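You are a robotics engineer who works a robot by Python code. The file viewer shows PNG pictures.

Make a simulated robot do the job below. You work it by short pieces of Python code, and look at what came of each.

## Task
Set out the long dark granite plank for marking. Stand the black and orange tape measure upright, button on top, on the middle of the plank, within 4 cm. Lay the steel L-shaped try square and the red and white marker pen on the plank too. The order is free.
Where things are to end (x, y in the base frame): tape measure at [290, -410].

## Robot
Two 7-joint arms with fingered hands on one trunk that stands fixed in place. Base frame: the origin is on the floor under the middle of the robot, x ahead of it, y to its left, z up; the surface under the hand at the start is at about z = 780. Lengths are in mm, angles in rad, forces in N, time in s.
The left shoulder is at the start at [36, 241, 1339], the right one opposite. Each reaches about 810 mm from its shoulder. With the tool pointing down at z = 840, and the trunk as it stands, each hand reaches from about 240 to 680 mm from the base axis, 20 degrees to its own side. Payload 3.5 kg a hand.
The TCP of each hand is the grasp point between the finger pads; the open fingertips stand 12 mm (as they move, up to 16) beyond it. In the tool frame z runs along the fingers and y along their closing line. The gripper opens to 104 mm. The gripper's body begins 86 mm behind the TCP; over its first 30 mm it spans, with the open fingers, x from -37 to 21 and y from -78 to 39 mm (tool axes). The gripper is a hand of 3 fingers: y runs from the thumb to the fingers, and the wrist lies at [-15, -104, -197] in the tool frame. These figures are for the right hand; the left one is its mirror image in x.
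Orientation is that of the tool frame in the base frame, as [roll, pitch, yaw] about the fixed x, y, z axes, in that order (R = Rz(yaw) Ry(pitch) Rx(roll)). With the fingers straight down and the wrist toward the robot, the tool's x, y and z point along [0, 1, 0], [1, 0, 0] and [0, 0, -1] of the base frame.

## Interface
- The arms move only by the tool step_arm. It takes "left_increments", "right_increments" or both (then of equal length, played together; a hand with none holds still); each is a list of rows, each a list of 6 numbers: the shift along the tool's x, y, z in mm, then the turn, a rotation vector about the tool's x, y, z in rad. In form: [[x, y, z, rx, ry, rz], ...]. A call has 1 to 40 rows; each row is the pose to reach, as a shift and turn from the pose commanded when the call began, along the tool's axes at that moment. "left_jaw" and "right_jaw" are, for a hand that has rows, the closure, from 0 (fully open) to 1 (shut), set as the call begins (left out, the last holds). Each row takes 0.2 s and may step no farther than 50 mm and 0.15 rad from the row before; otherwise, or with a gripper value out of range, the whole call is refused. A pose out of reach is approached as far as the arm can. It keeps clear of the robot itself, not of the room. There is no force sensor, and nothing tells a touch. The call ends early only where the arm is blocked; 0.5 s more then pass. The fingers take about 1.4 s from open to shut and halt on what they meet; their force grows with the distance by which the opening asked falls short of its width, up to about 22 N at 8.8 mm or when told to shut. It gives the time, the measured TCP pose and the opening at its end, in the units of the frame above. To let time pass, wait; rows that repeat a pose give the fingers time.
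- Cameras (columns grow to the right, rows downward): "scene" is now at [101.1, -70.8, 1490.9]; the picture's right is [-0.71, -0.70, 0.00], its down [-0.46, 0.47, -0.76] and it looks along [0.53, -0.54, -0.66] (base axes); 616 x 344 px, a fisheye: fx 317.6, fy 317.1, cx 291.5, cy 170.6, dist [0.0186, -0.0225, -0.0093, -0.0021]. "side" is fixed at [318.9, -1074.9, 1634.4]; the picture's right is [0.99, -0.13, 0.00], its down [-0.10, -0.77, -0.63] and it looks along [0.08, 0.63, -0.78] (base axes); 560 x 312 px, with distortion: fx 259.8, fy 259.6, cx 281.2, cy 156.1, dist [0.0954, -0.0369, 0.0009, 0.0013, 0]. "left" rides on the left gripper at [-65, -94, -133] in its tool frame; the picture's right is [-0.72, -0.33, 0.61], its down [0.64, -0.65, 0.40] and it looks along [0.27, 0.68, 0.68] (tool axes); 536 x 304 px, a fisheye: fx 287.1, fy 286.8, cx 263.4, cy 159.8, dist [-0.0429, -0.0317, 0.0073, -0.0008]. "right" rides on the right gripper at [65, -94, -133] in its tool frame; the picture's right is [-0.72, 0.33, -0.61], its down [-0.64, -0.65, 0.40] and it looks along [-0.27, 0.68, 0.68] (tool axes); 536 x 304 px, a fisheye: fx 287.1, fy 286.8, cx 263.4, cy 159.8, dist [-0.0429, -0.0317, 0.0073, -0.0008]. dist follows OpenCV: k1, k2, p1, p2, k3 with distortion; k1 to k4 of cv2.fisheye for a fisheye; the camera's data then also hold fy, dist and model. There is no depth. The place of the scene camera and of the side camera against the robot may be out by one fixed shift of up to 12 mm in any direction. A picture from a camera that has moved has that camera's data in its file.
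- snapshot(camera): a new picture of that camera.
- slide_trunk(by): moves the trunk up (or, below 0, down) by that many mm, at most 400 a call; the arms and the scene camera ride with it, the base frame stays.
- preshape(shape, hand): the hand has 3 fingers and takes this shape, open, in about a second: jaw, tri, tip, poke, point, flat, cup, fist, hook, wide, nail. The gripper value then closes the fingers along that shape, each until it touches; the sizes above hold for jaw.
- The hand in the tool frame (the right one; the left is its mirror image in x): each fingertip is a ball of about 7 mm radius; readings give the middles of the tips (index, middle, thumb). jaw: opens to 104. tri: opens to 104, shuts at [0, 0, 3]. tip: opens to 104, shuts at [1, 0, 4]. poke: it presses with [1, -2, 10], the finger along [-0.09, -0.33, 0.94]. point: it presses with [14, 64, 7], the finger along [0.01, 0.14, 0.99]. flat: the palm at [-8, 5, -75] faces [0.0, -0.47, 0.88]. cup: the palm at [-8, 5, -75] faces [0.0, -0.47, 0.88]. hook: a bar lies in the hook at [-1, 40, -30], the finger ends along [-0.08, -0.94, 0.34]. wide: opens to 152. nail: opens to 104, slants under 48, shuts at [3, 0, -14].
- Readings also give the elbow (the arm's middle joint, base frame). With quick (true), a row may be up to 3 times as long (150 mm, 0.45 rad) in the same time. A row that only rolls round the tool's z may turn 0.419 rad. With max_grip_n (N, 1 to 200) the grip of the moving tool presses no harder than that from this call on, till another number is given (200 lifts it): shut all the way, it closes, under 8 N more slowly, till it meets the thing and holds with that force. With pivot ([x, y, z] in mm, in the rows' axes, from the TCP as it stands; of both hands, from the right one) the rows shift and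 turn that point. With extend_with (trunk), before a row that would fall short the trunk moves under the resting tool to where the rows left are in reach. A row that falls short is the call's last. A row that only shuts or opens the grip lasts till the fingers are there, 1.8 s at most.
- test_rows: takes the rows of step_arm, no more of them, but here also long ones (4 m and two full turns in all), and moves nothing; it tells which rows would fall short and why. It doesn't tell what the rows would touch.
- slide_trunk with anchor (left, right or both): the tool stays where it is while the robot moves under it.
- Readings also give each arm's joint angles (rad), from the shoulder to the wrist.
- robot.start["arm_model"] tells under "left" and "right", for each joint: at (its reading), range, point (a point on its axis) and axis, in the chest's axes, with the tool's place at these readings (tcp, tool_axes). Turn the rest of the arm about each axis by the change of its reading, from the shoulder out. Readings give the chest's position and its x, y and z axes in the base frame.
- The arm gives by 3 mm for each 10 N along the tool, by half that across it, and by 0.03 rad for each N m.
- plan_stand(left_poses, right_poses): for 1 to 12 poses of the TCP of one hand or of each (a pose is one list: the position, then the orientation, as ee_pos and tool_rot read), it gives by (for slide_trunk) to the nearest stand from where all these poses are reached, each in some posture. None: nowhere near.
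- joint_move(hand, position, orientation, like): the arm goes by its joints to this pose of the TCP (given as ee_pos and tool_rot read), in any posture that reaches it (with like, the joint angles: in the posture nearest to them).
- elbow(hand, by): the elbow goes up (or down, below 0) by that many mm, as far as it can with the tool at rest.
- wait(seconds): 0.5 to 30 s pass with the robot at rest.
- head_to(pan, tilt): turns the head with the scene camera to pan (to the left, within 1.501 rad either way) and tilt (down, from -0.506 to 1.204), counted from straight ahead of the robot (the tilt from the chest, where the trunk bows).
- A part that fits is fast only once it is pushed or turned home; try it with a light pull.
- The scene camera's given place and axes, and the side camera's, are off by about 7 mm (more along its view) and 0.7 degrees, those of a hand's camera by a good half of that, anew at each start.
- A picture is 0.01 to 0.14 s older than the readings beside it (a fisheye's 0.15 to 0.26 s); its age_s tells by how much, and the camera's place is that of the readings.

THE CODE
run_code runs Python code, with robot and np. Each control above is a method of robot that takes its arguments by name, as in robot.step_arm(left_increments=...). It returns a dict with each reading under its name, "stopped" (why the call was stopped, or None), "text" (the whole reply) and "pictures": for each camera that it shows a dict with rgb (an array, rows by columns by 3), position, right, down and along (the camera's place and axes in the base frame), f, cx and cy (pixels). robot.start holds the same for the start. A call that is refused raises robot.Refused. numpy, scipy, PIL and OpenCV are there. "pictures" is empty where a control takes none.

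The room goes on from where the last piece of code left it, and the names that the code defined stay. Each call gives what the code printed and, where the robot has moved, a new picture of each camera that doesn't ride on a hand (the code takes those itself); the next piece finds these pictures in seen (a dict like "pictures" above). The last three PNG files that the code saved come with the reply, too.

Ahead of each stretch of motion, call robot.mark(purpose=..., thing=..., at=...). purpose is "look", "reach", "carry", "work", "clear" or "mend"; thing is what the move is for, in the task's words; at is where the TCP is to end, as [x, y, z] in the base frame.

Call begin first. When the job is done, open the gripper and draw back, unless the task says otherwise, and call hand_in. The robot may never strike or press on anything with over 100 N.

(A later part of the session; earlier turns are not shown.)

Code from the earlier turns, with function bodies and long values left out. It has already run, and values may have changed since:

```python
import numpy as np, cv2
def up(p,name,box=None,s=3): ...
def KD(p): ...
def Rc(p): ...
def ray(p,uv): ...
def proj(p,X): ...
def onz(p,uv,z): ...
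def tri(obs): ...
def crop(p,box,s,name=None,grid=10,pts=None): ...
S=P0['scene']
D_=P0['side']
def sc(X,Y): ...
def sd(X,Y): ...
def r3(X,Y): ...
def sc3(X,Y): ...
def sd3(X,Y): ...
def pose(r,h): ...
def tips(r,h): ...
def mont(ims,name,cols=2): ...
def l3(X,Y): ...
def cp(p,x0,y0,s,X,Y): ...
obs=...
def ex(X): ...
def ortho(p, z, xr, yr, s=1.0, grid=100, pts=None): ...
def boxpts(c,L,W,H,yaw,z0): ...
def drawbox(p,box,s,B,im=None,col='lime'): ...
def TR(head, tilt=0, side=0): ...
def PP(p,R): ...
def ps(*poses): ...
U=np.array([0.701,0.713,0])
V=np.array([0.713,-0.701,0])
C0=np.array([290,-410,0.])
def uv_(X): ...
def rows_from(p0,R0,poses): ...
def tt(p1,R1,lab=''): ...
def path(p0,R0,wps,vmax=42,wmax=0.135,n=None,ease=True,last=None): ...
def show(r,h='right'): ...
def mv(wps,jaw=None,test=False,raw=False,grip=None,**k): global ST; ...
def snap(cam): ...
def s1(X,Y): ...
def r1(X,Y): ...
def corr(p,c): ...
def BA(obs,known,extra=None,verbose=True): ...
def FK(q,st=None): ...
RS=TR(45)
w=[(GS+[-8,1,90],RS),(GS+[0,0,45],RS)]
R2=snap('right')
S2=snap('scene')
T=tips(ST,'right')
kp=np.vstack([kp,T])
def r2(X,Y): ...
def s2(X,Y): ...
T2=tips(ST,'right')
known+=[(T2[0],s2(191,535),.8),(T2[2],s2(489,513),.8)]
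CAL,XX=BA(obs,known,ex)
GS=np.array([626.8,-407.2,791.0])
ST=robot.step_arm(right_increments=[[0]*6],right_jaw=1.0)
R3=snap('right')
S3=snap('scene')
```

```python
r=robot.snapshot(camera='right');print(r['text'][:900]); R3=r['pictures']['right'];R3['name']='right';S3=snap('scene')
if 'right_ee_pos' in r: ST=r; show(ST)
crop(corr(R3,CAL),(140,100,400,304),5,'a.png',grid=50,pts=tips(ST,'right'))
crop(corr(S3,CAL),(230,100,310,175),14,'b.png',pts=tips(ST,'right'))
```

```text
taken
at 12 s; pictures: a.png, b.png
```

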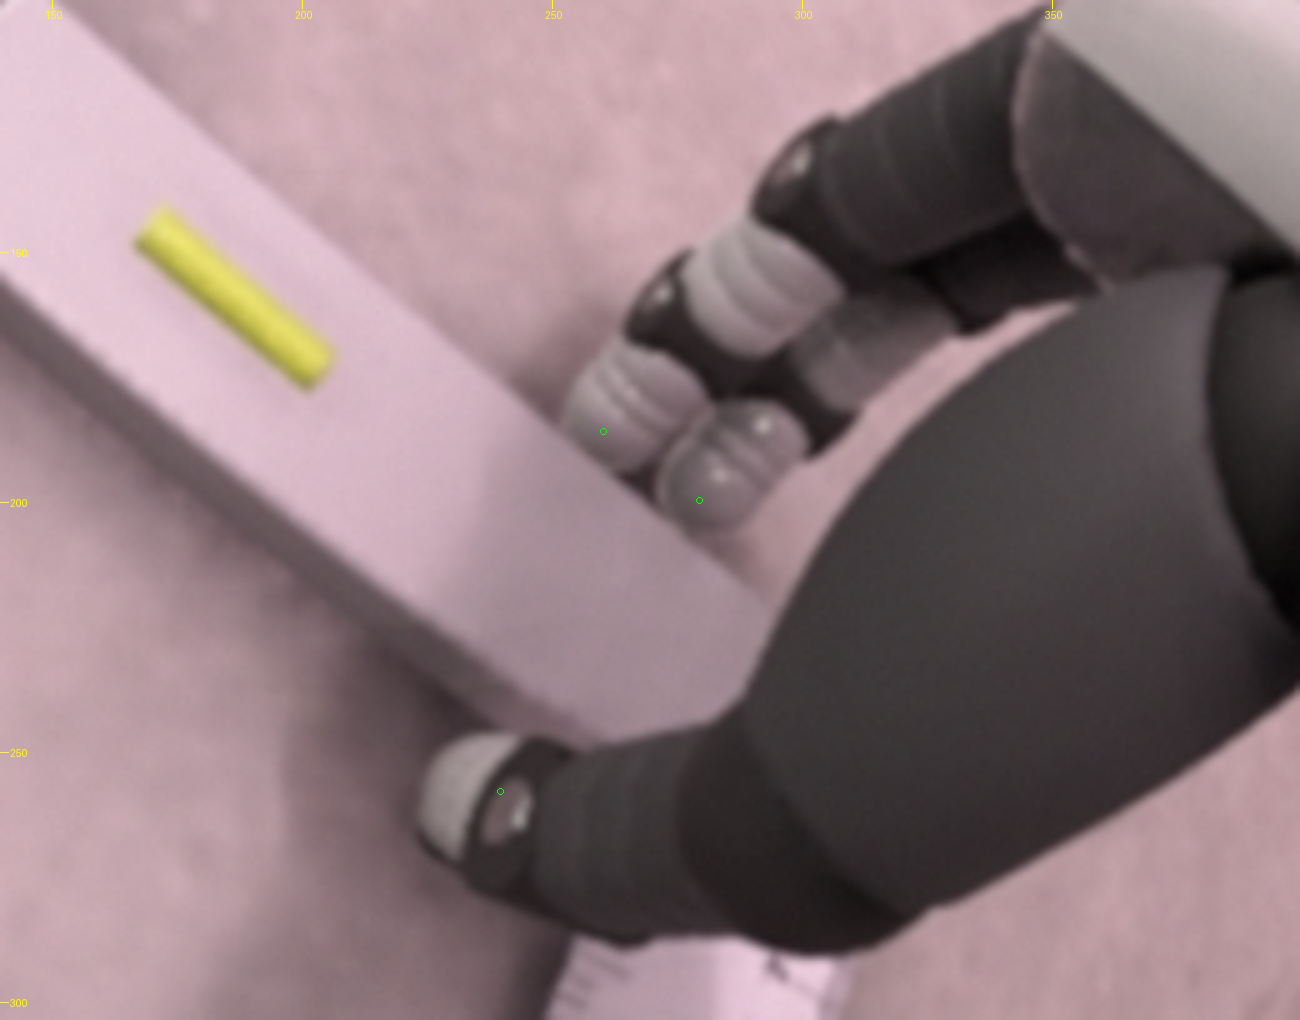

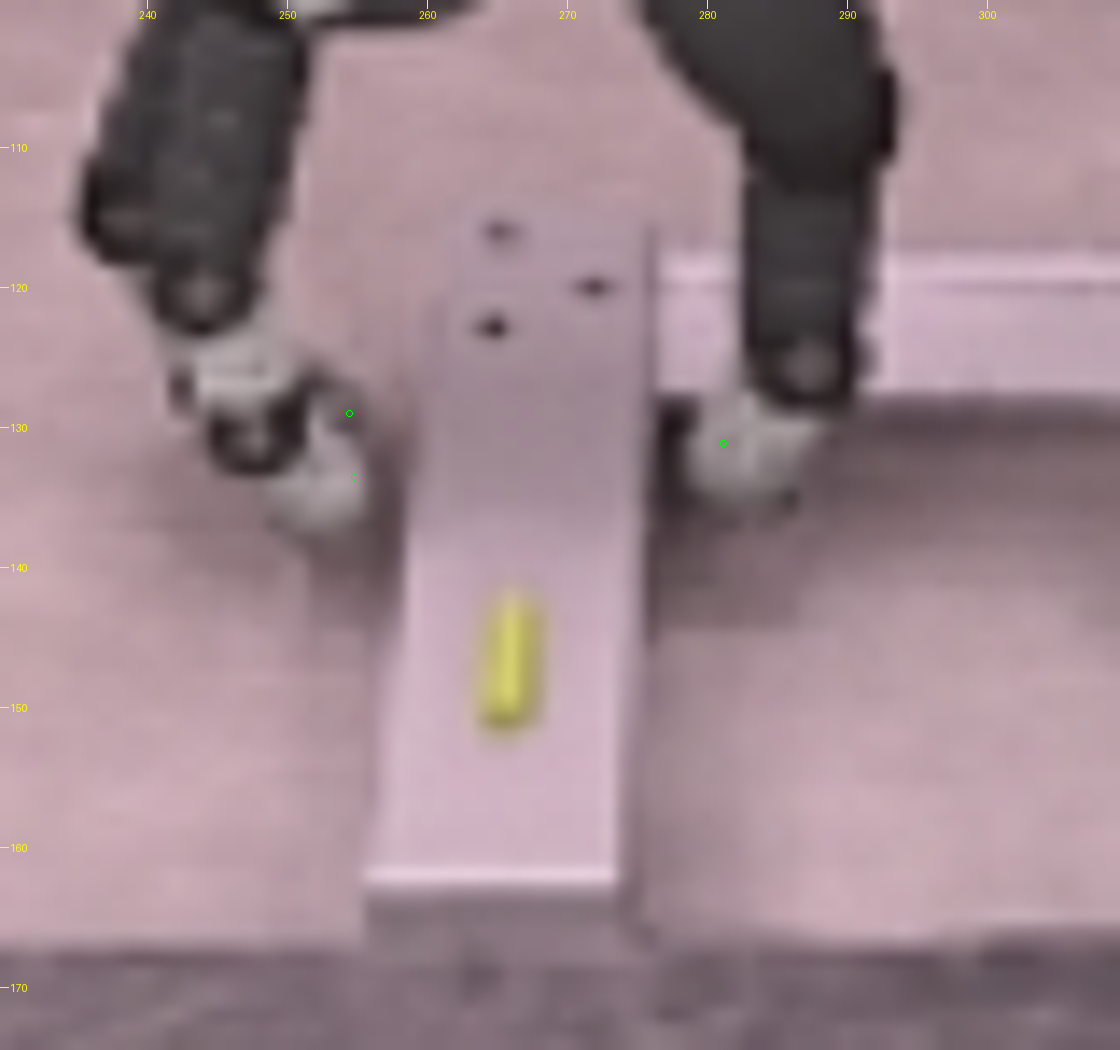

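```python
ST=robot.wait(seconds=0.5); show(ST); print(ST['right_fingertips'])
R3=snap('right');S3=snap('scene')
crop(corr(R3,CAL),(140,100,400,304),5,'a.png',grid=50,pts=tips(ST,'right'))
crop(corr(S3,CAL),(230,100,310,175),14,'b.png',pts=tips(ST,'right'))
```

```text
t 12.3 stopped None pos [629.5, -406.3, 793.9] rot [3.141, 0.0, 2.354] w 26.3 
 tips [[639.8, -388.1, 788.6], [652.0, -400.7, 789.2], [611.6, -424.2, 790.4]] 
 q [1.225, 0.944, -0.407, 1.339, 1.442, -1.478, -0.672] elbow [304.3, -480.4, 892.6] chest [125.6, 0.8, 999.2]
[[5.6, 20.1, 5.3], [-11.9, 19.9, 4.7], [-0.1, -25.3, 3.5]]
at 12 s; pictures: scene, side, a.png, b.png
```

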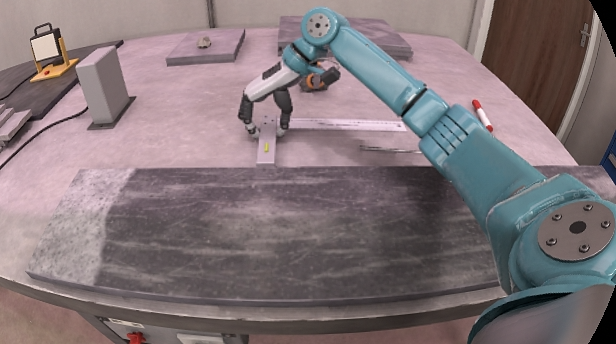

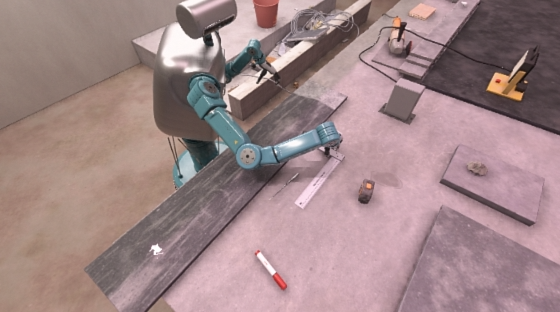

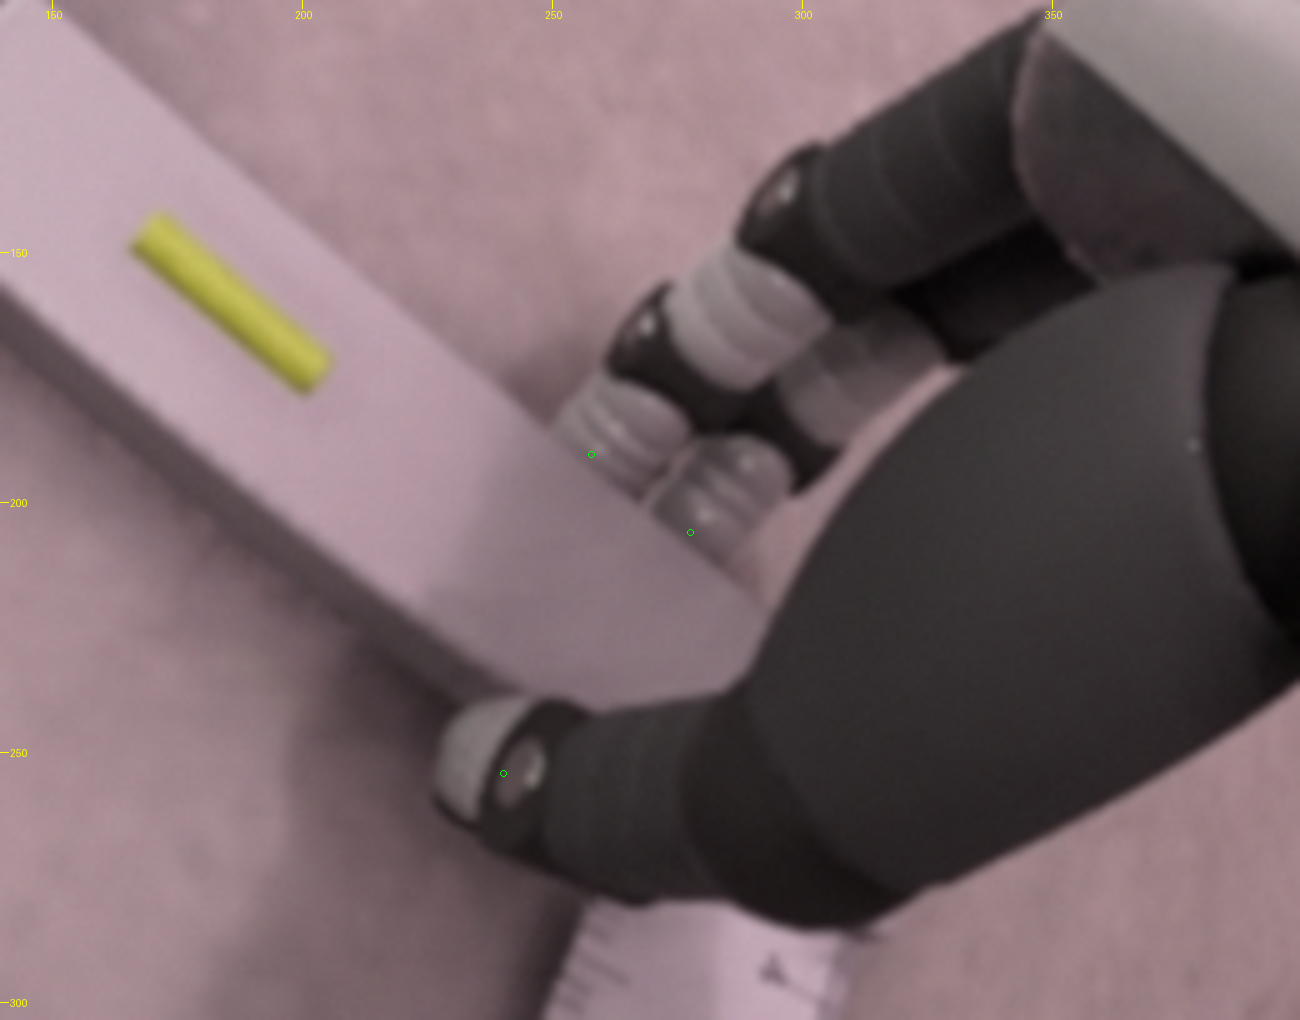

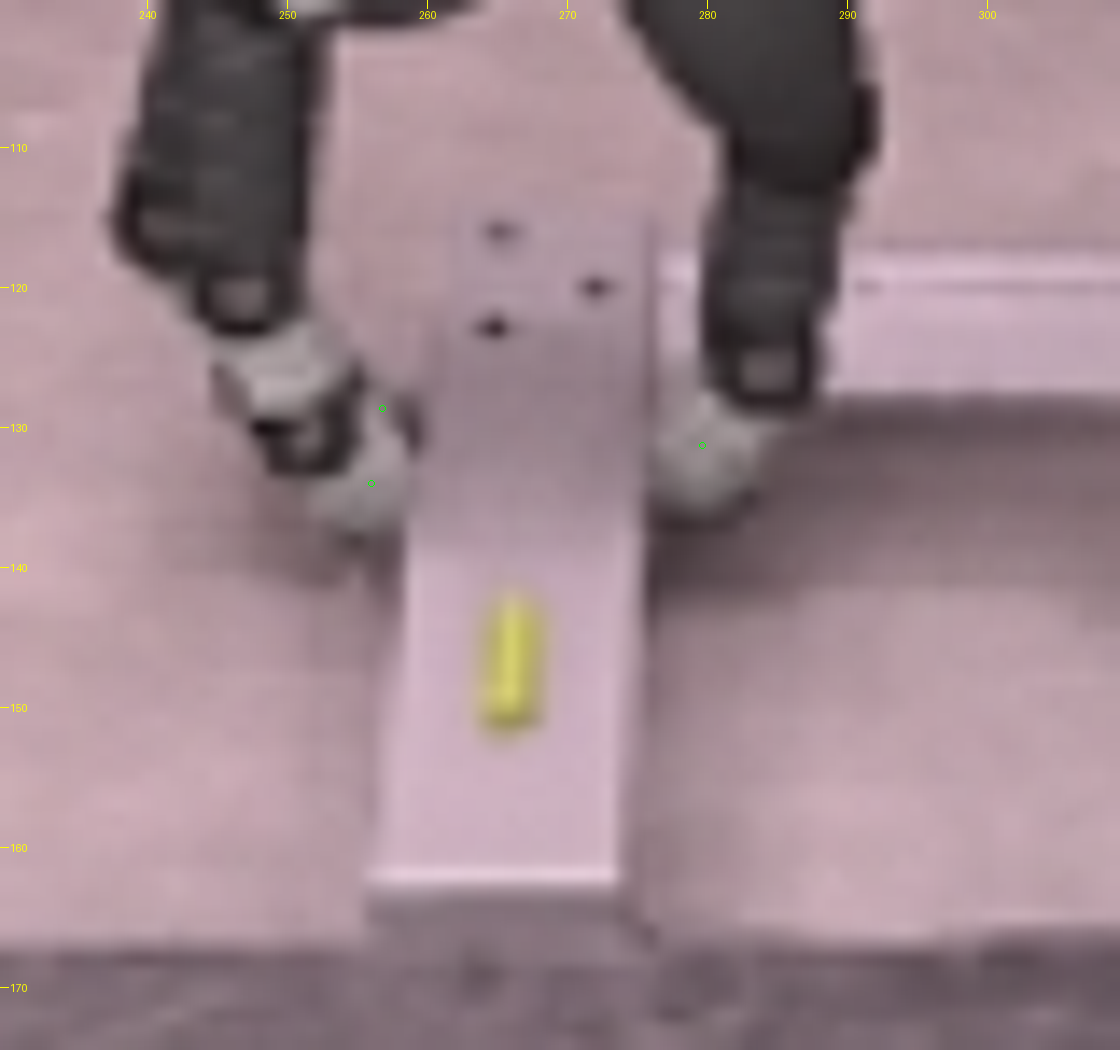

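```python
PS=C0+370*U+25*V+[0,0,814.]
robot.mark(purpose='carry',thing='steel L-shaped try square',at=PS.round().tolist())
p0,R0=pose(ST,'right'); GS_act=p0.copy()
mv([(p0+[0,0,d],R0) for d in (5,16,34,55,72,80)],raw=True)
R4=snap('right');S4=snap('scene');D4=snap('side')
dl=pose(ST,'right')[0]-GS_act
sq=np.array([XX[k] for k in ('rivet1','rivet2','rivet3','vial','stockend_L','stockend_R','hole','bladeN','bladeF')])
crop(corr(S4,CAL),(220,40,460,175),7,'a.png',pts=sq+dl)
crop(corr(D4,CAL),(270,100,380,220),8,'b.png',pts=sq+dl)
```

```text
t 14.0 stopped None pos [628.5, -406.5, 869.8] rot [3.141, 0.004, 2.354] w 23.2 
 tips [[635.9, -390.5, 866.3], [649.4, -401.3, 866.6], [612.1, -423.1, 867.8]] 
 q [1.431, 0.93, -0.421, 1.316, 1.433, -1.644, -0.604] elbow [323.8, -476.2, 927.5] chest [125.8, 0.4, 999.2]
at 14 s; pictures: scene, side, a.png, b.png
```

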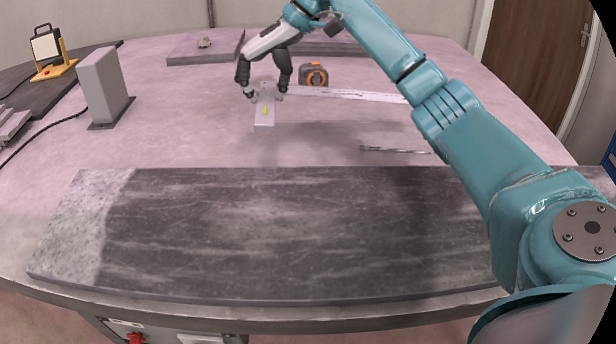

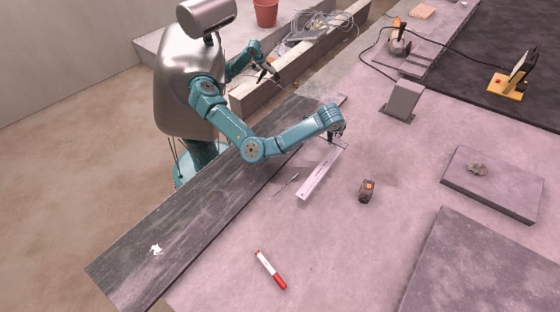

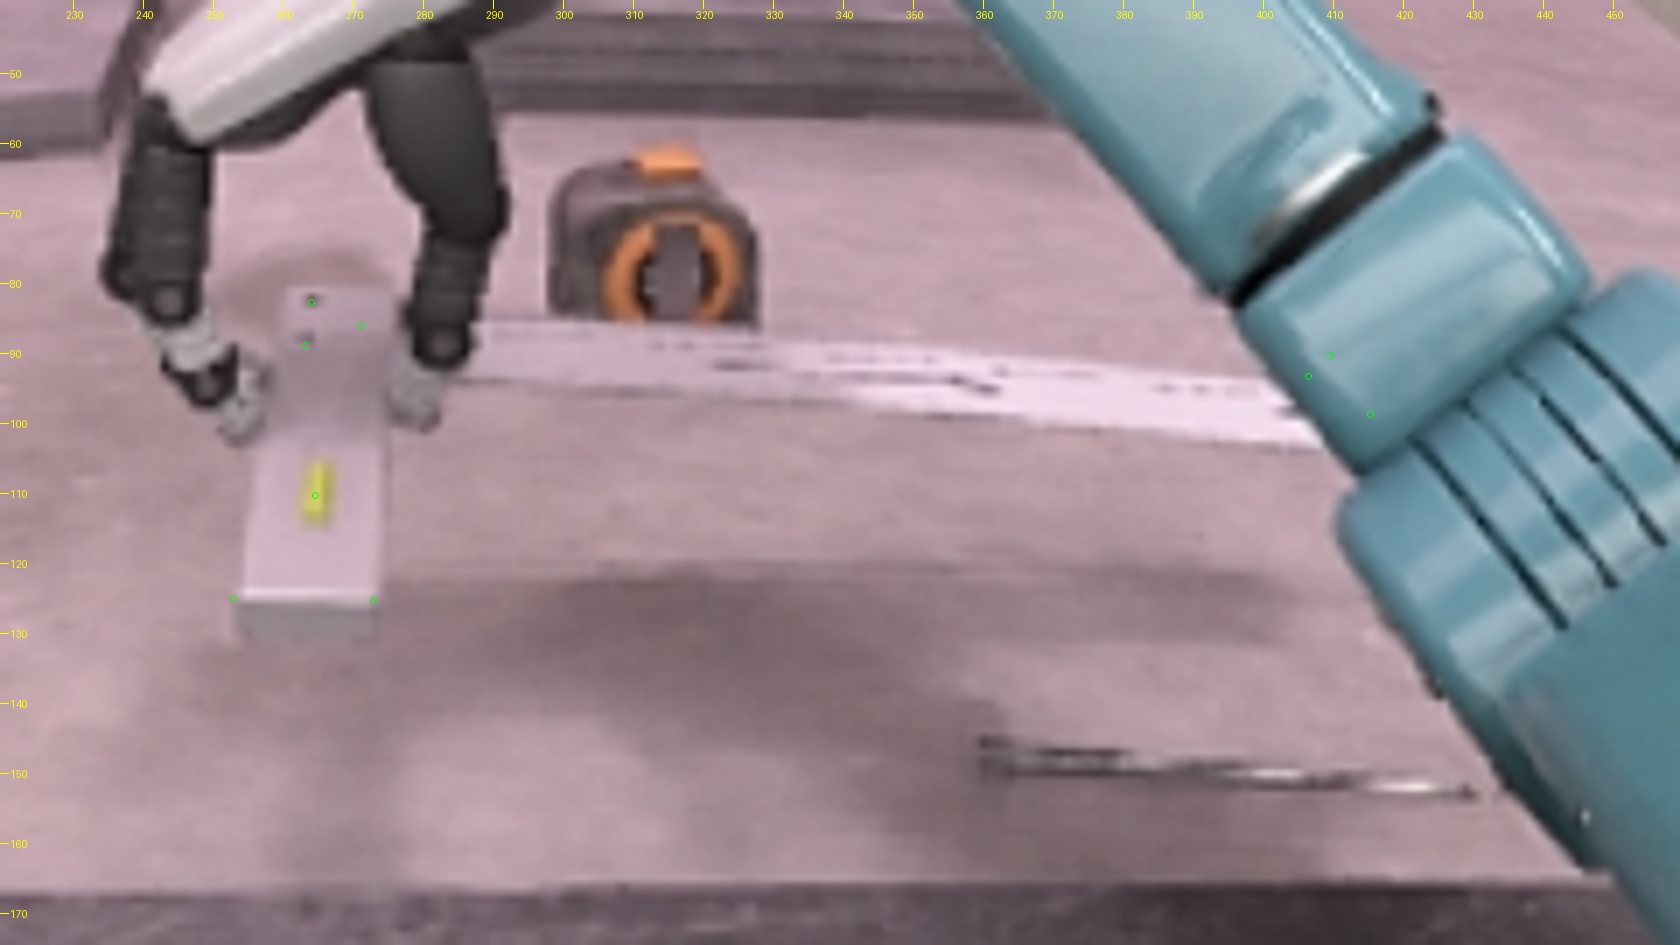

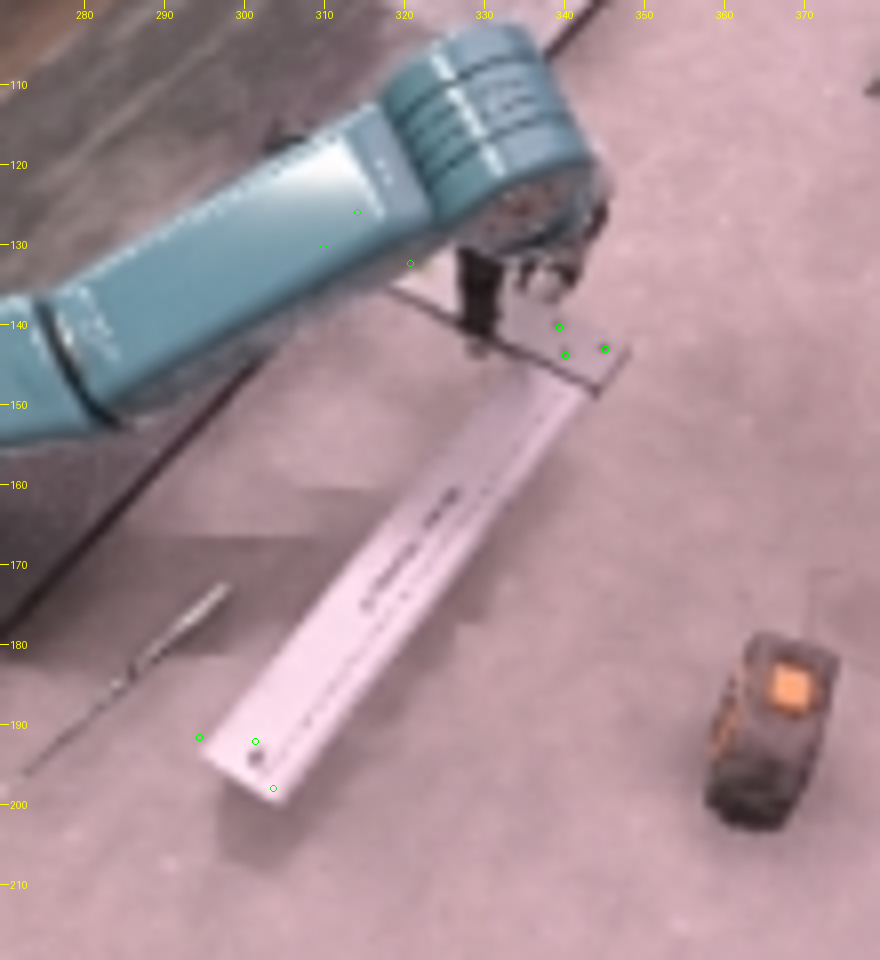

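```python
ST=robot.elbow(hand='right',by=80); show(ST); print(ST['text'][-200:])
p0,R0=pose(ST,'right')
w=[((p0+PS)/2*[1,1,0]+[0,0,873],RS),(PS*[1,1,0]+[1,-12,862],RS),(PS+[0,0,28],RS)]
mv(w,test=True,vmax=36)
```

```text
t 15.7 stopped None pos [629.7, -406.3, 868.5] rot [3.141, 0.004, 2.354] w 23.3 
 tips [[637.1, -390.3, 865.0], [650.6, -401.1, 865.3], [613.3, -422.9, 866.5]] 
 q [1.937, 1.147, -1.335, 1.312, 1.883, -1.281, -0.637] elbow [289.5, -502.1, 1003.3] chest [125.5, 1.0, 1001.1]
]
trunk travel left (down, up): [-94.0, 660.0]
chest position: [125.5, 1.0, 1001.1]
chest axes: [[0.938, 0.0001, -0.3465], [0.0, 1.0, 0.0002], [0.3465, -0.0002, 0.938]]
head pan, tilt: [-0.791, 0.716]
9 every row is in reach
right fingertips at the last pose, as now bent (base frame): [[573.0, -148.0, 841.0], [586.0, -159.0, 842.0], [549.0, -180.0, 842.0]]
at 16 s; pictures: scene, side
```

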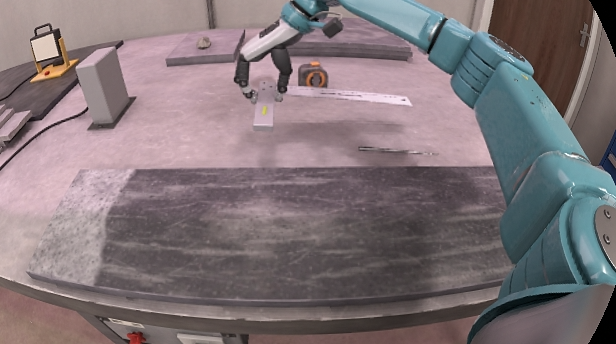

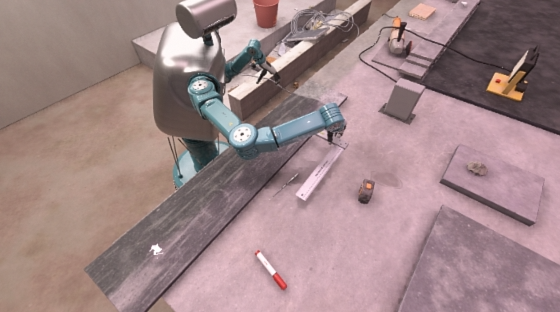

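```python
robot.mark(purpose='carry',thing='steel L-shaped try square',at=PS.round().tolist())
mv(w,vmax=36)
R5=snap('right');S5=snap('scene');D5=snap('side')
dl=pose(ST,'right')[0]-GS_act
crop(corr(S5,CAL),(40,60,400,260),5,'a.png',pts=sq+dl,grid=20)
crop(corr(D5,CAL),(240,60,370,190),8,'b.png',pts=sq+dl)
crop(corr(R5,CAL),(0,0,536,304),3,'c.png',grid=50,pts=sq+dl)
```

```text
t 17.9 stopped None pos [565.6, -163.3, 842.9] rot [-3.137, -0.003, 2.361] w 21.5 
 tips [[573.6, -146.7, 838.5], [585.7, -158.6, 838.7], [549.0, -178.8, 839.7]] 
 q [1.965, 0.96, -1.468, 1.993, 1.485, -1.066, 0.281] elbow [339.6, -470.1, 1006.8] chest [123.6, -0.4, 1001.6]
at 18 s; pictures: scene, side, a.png, b.png, c.png
```

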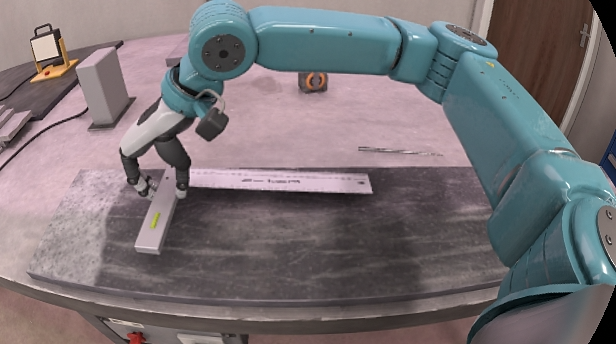

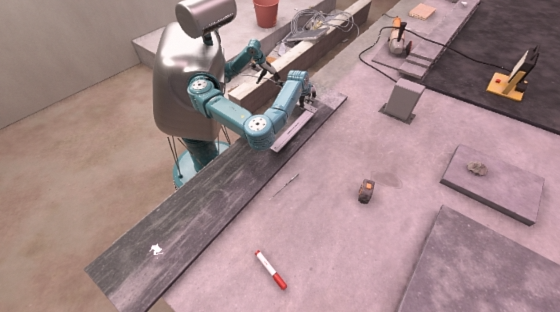

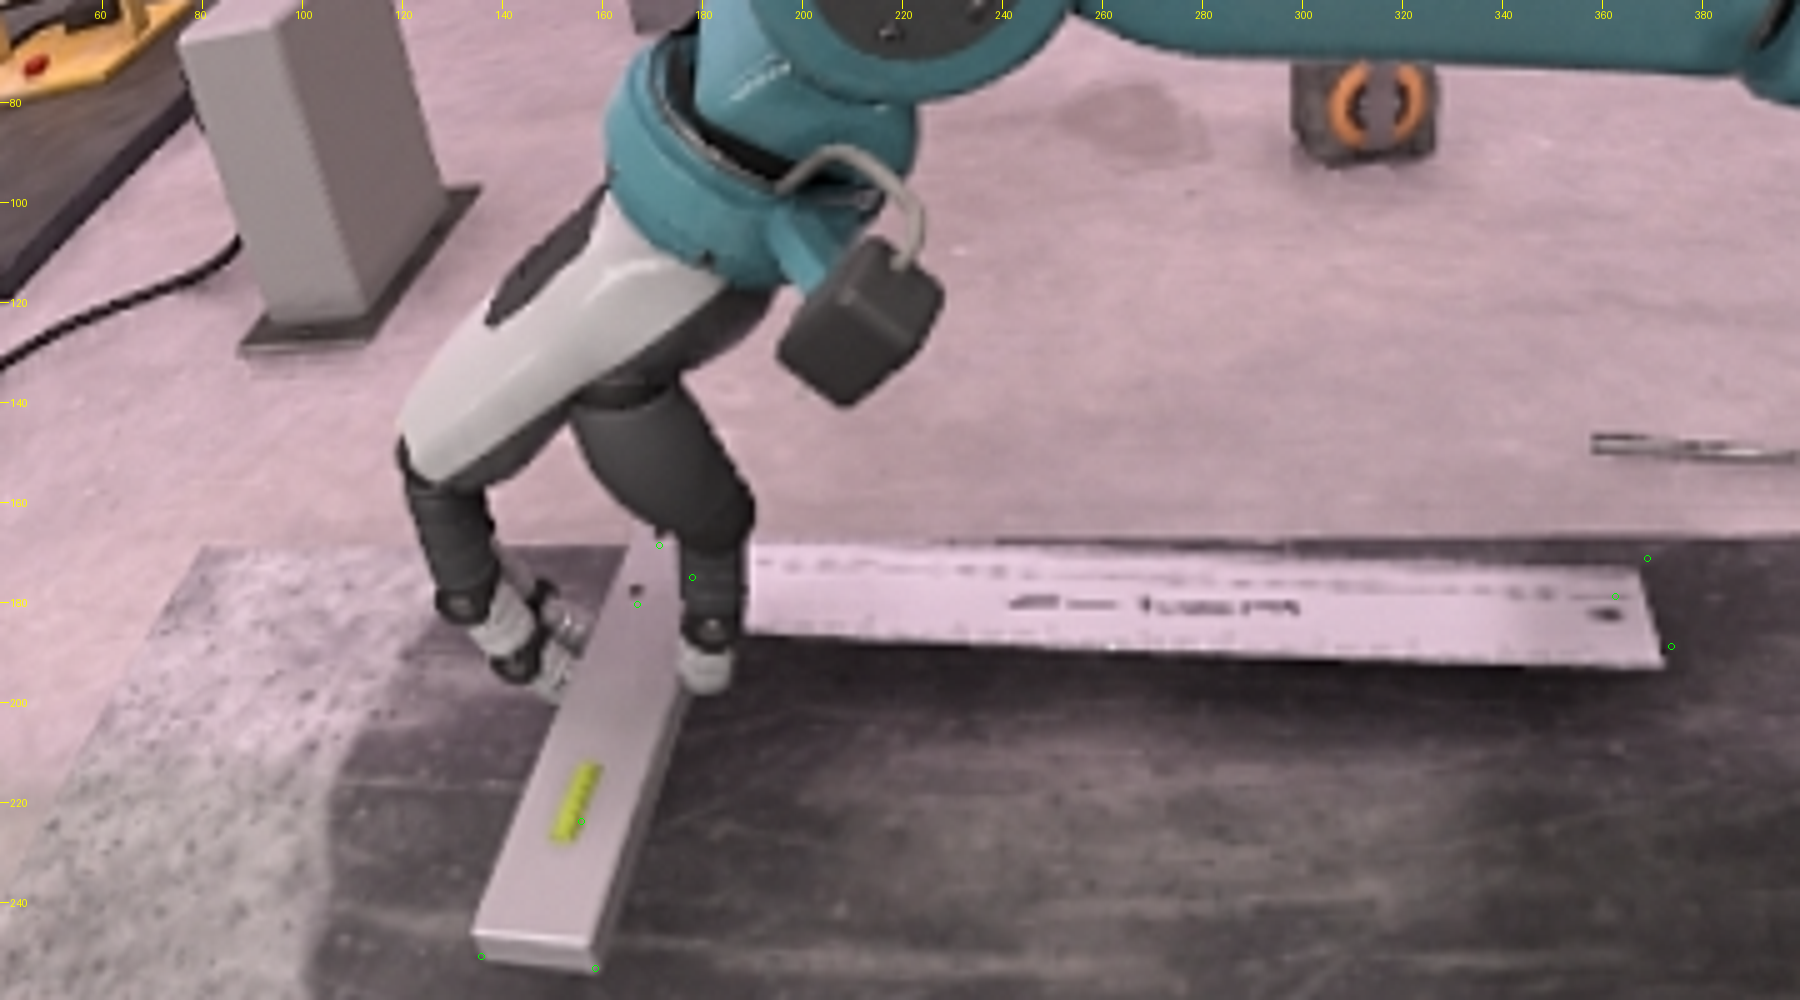

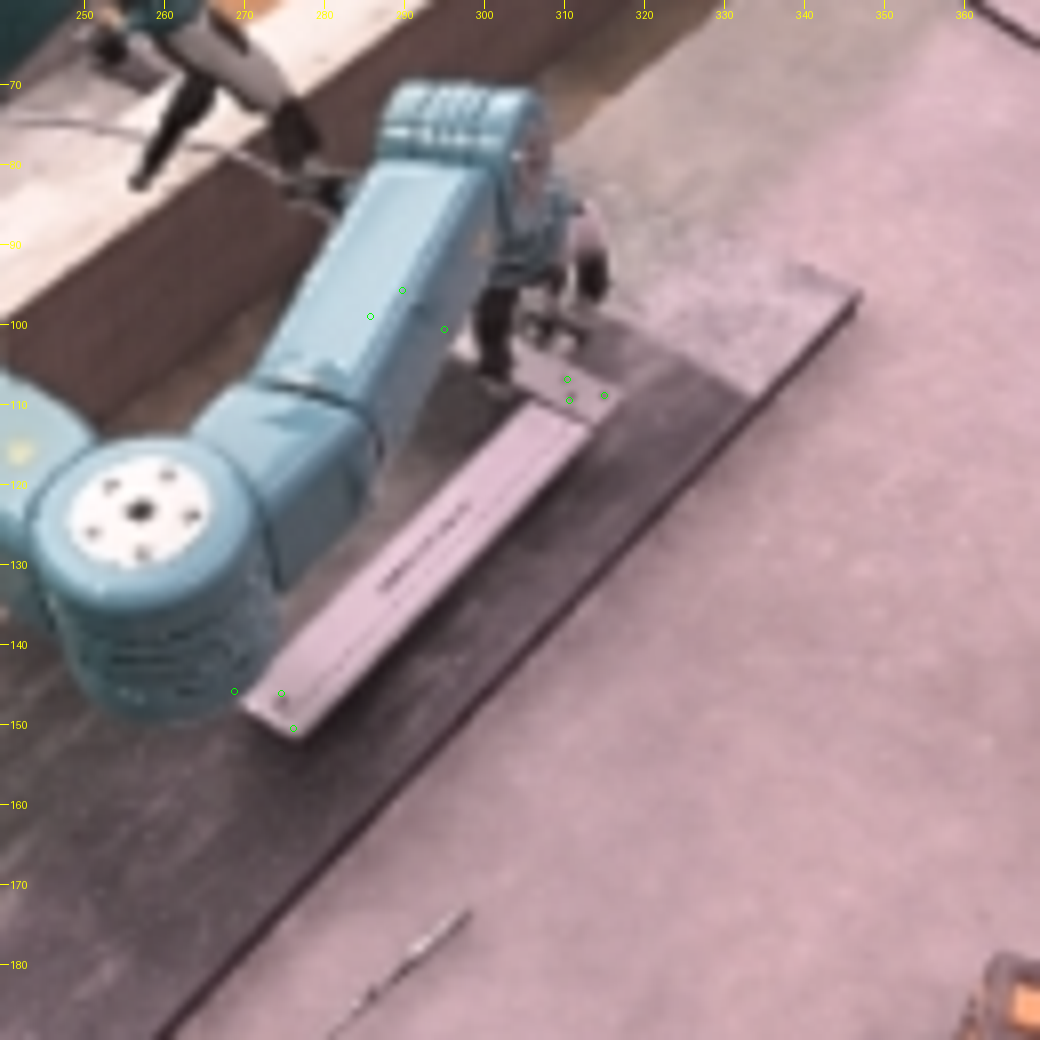

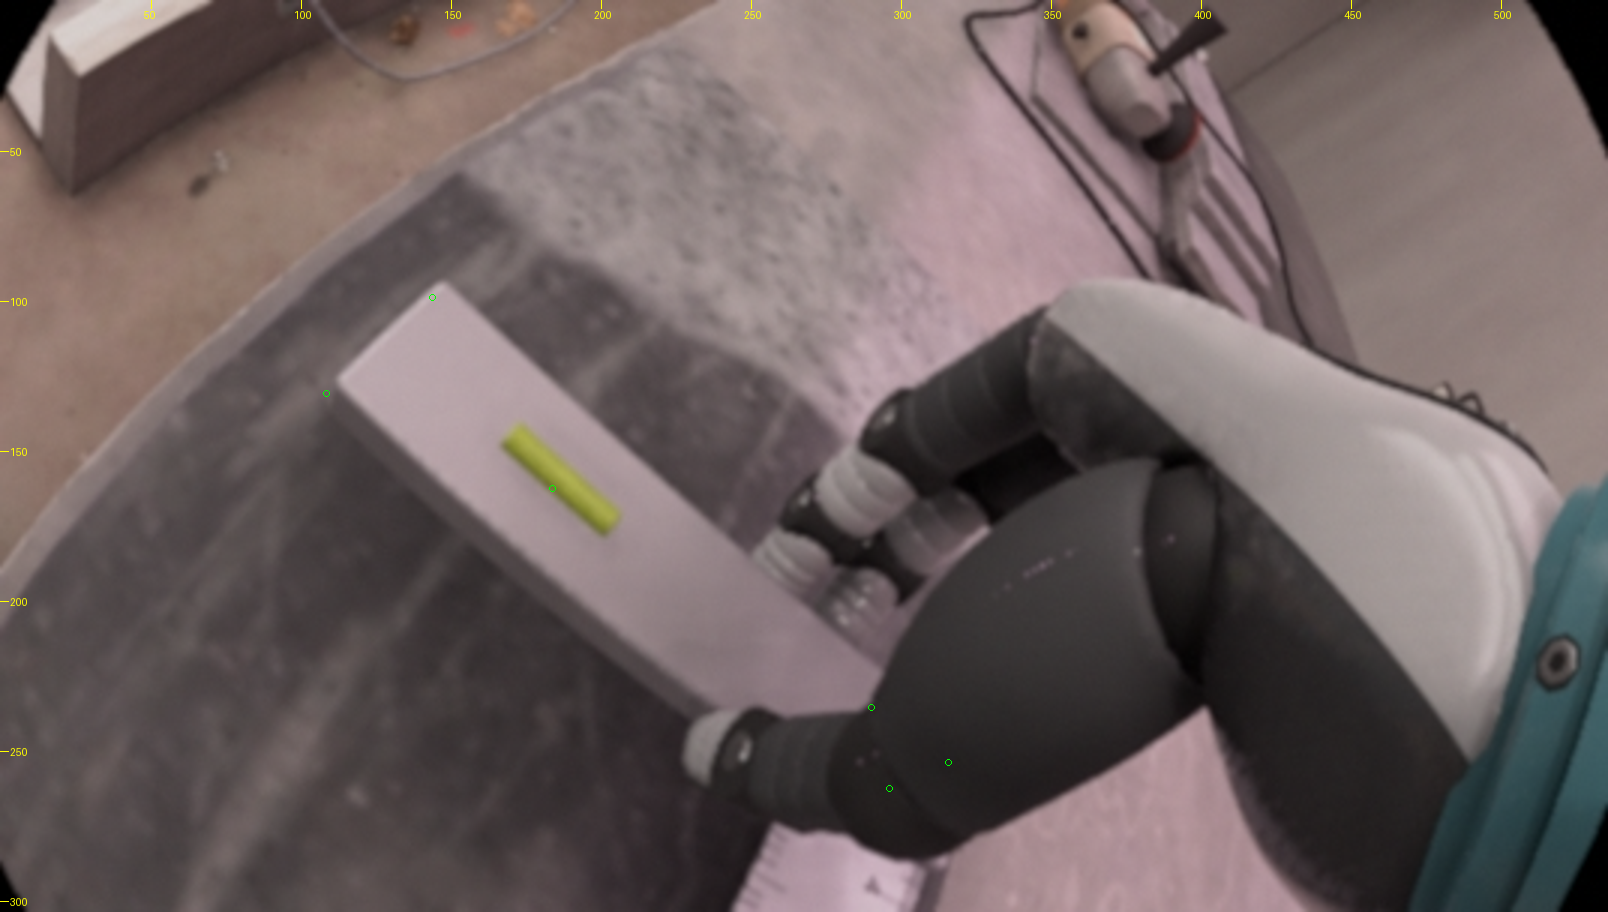

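```python
p0,R0=pose(ST,'right')
mv([(np.r_[p0[:2],z],RS) for z in (834,824,817,813.3)],raw=True)
S6=snap('scene');R6=snap('right')
dl=pose(ST,'right')[0]-GS_act
crop(corr(S6,CAL),(100,130,400,280),6,'a.png',pts=sq+dl,grid=20)
crop(corr(R6,CAL),(0,0,536,304),3,'c.png',grid=50)
```

```text
t 19.0 stopped None pos [566.6, -165.7, 814.3] rot [-3.137, -0.003, 2.354] w 21.4 
 tips [[575.2, -147.8, 809.9], [587.9, -160.0, 811.2], [549.9, -181.1, 811.1]] 
 q [1.902, 0.972, -1.489, 2.005, 1.414, -1.014, 0.297] elbow [335.5, -473.2, 993.9] chest [123.5, -0.4, 1001.7]
at 19 s; pictures: scene, side, a.png, c.png
```

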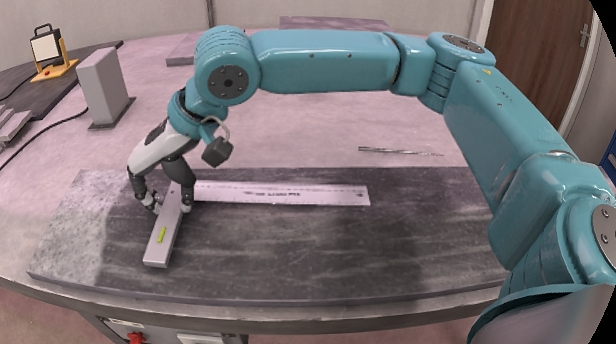

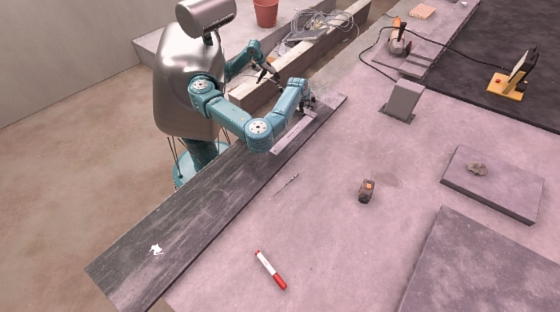

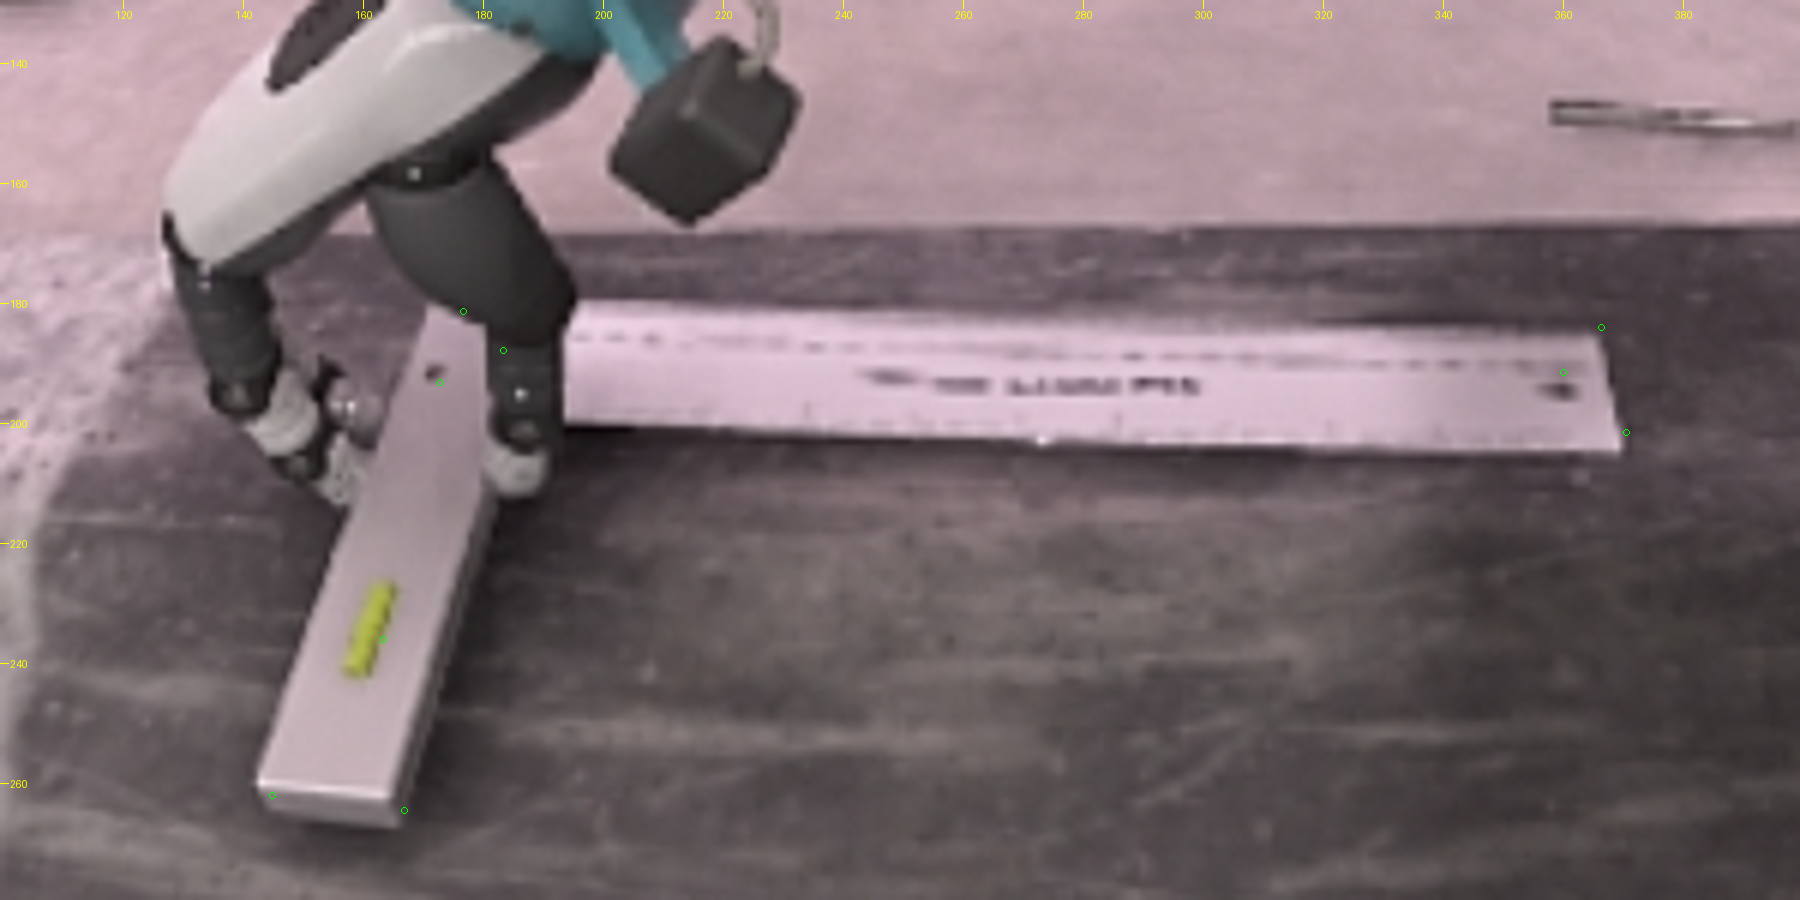

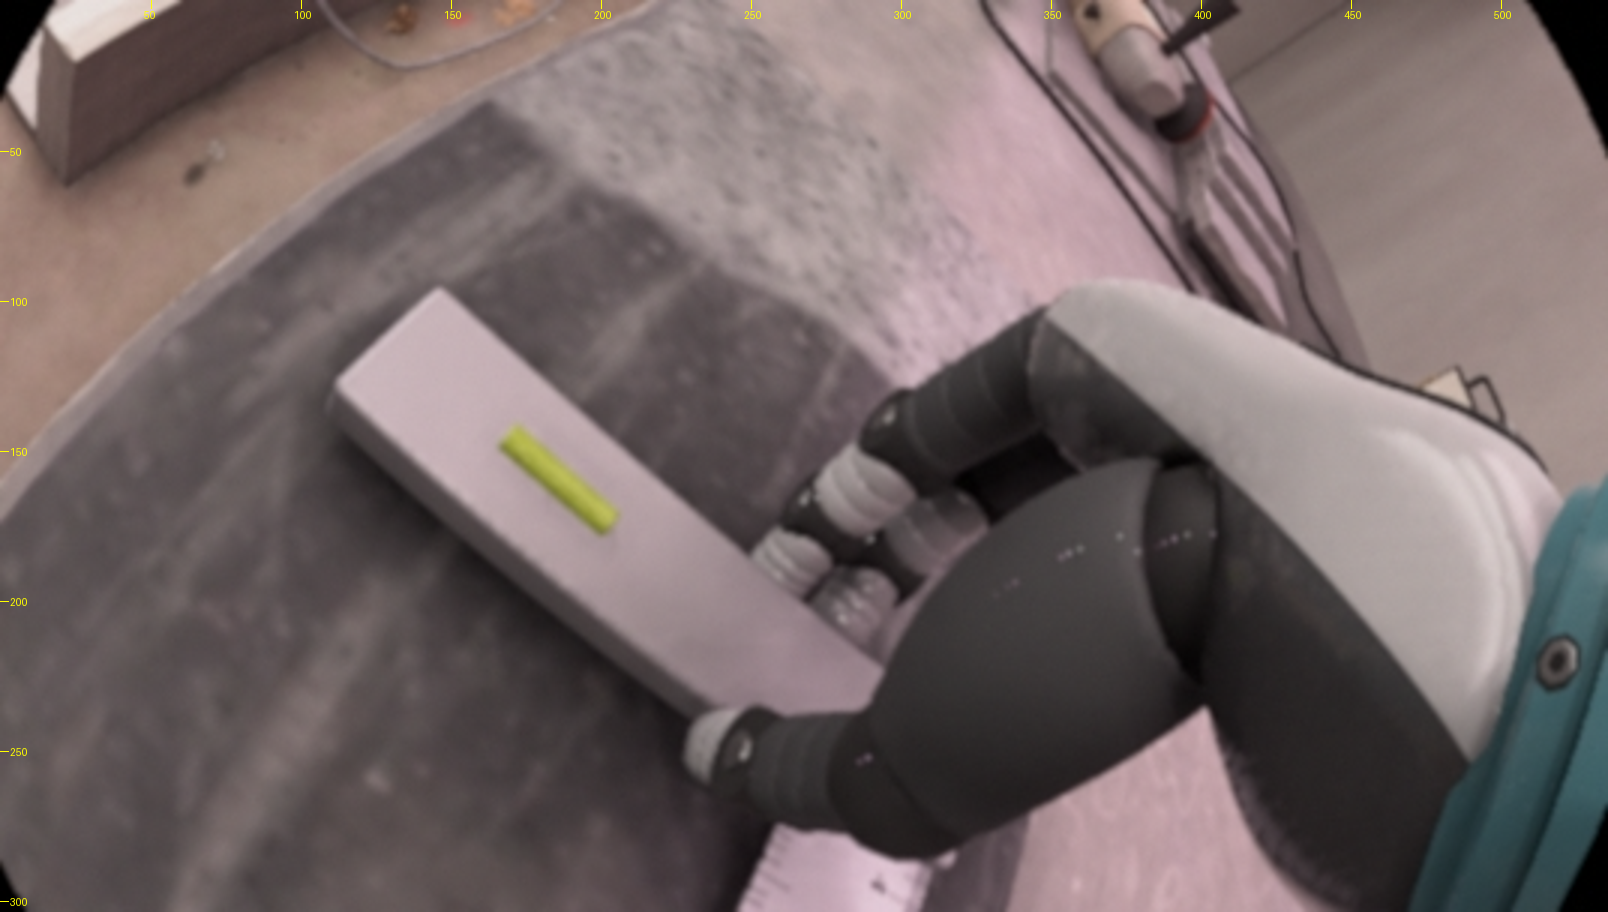

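```python
p0,R0=pose(ST,'right')
mv([(p0+[0,0,-1.5],R0)],raw=True)
robot.mark(purpose='clear',thing='steel L-shaped try square',at=(p0+[0,0,60]).round().tolist())
ST=robot.step_arm(right_increments=[[0]*6],right_jaw=0.55); show(ST)
# marker geometry with the refined cameras
Dc=corr(D_,CAL);Sc=corr(S,CAL)
m0=onz(Dc,sd(134,1012)[1],788.5);m1=onz(Dc,sd(362,1308)[1],788.5);print(m0,m1,np.degrees(np.arctan2(*(m1-m0)[1::-1])),(m0+m1)/2,np.linalg.norm(m1-m0))
print('dia',np.linalg.norm(onz(Dc,sd(200,1135)[1],788.5)-onz(Dc,sd(232,1110)[1],788.5)),np.linalg.norm(onz(Dc,sd(295,1268)[1],788.5)-onz(Dc,sd(337,1235)[1],788.5)))
MK=(m0+m1)/2
for s in (0,5,10,15,20):
    print('side',s)
    p0,R0=pose(ST,'right')
    w=[(p0+[0,0,50],RS),((480,-380,900),TR(0)),((390,-620,900),TR(-75,0,s/2)),((MK[0],MK[1]+20,870),TR(-140,0,s)),(np.r_[MK[:2],835],TR(-147,0,s)),(np.r_[MK[:2],792],TR(-147,0,s))]
    mv(w,test=True)
```

```text
t 19.7 stopped None pos [564.9, -165.4, 812.7] rot [-3.137, -0.001, 2.354] w 21.4 
 tips [[573.5, -147.5, 808.3], [586.2, -159.7, 809.6], [548.2, -180.8, 809.5]] 
 q [1.901, 0.972, -1.491, 2.009, 1.408, -1.012, 0.302] elbow [337.5, -473.6, 992.1] chest [123.5, -0.3, 1001.7]
t 21.1 stopped None pos [564.9, -165.5, 812.6] rot [-3.137, -0.003, 2.354] w 47.1 
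 tips [[582.1, -140.7, 809.0], [594.7, -151.2, 808.3], [542.8, -188.2, 810.3]] 
 q [1.948, 0.976, -1.534, 2.014, 1.426, -0.995, 0.305] elbow [339.1, -474.9, 995.5] chest [125.4, -0.6, 999.0]
[ 289.29551706 -780.2696375   788.5       ] [ 363.64805951 -895.96487253  788.5       ] -57.272822023553275 [ 326.47178829 -838.11725502  788.5       ] 137.52704452517432
dia 14.955677385810898 18.97519638346881
side 0
30 right hand would fall short: row 27, 28, 29, 30 (row 27: the arm is stretched; short by 16.0 mm and 3.91 rad; the last pose is in reach with the trunk moved by -50.0 mm; with extend_with the robot looks for a place from which the rows are in reach)
right fingertips at the last pose, as now bent (base frame): [[306.0, -858.0, 787.0], [296.0, -844.0, 787.0], [355.0, -819.0, 789.0]]
side 5
30 right hand would fall short: row 27 (row 27: the arm is stretched; short by 17.0 mm and 3.892 rad; another posture of the arm reaches the last pose; with extend_with the robot looks for a place from which the rows are in reach)
right fingertips at the last pose, as now bent (base frame): [[306.0, -858.0, 787.0], [296.0, -845.0, 786.0], [355.0, -819.0, 789.0]]
side 10
30 right hand would fall short: row 27 (row 27: the arm is stretched; short by 17.0 mm and 3.91 rad; another posture of the arm reaches the last pose; with extend_with the robot looks for a place from which the rows are in reach)
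right fingertips at the last pose, as now bent (base frame): [[306.0, -859.0, 788.0], [296.0, -845.0, 785.0], [355.0, -820.0, 789.0]]
side 15
30 right hand would fall short: row 27 (row 27: the arm is stretched; short by 18.0 mm and 3.91 rad; another posture of the arm reaches the last pose; with extend_with the robot looks for a place from which the rows are in reach)
right fingertips at the last pose, as now bent (base frame): [[307.0, -859.0, 789.0], [297.0, -846.0, 784.0], [355.0, -820.0, 789.0]]
side 20
30 right hand would fall short: row 27 (row 27: the arm is stretched; short by 18.0 mm and 3.927 rad; another posture of the arm reaches the last pose; with extend_with the robot looks for a place from which the rows are in reach)
right fingertips at the last pose, as now bent (base frame): [[307.0, -859.0, 789.0], [297.0, -846.0, 783.0], [355.0, -820.0, 789.0]]
at 21 s; pictures: scene, side
```

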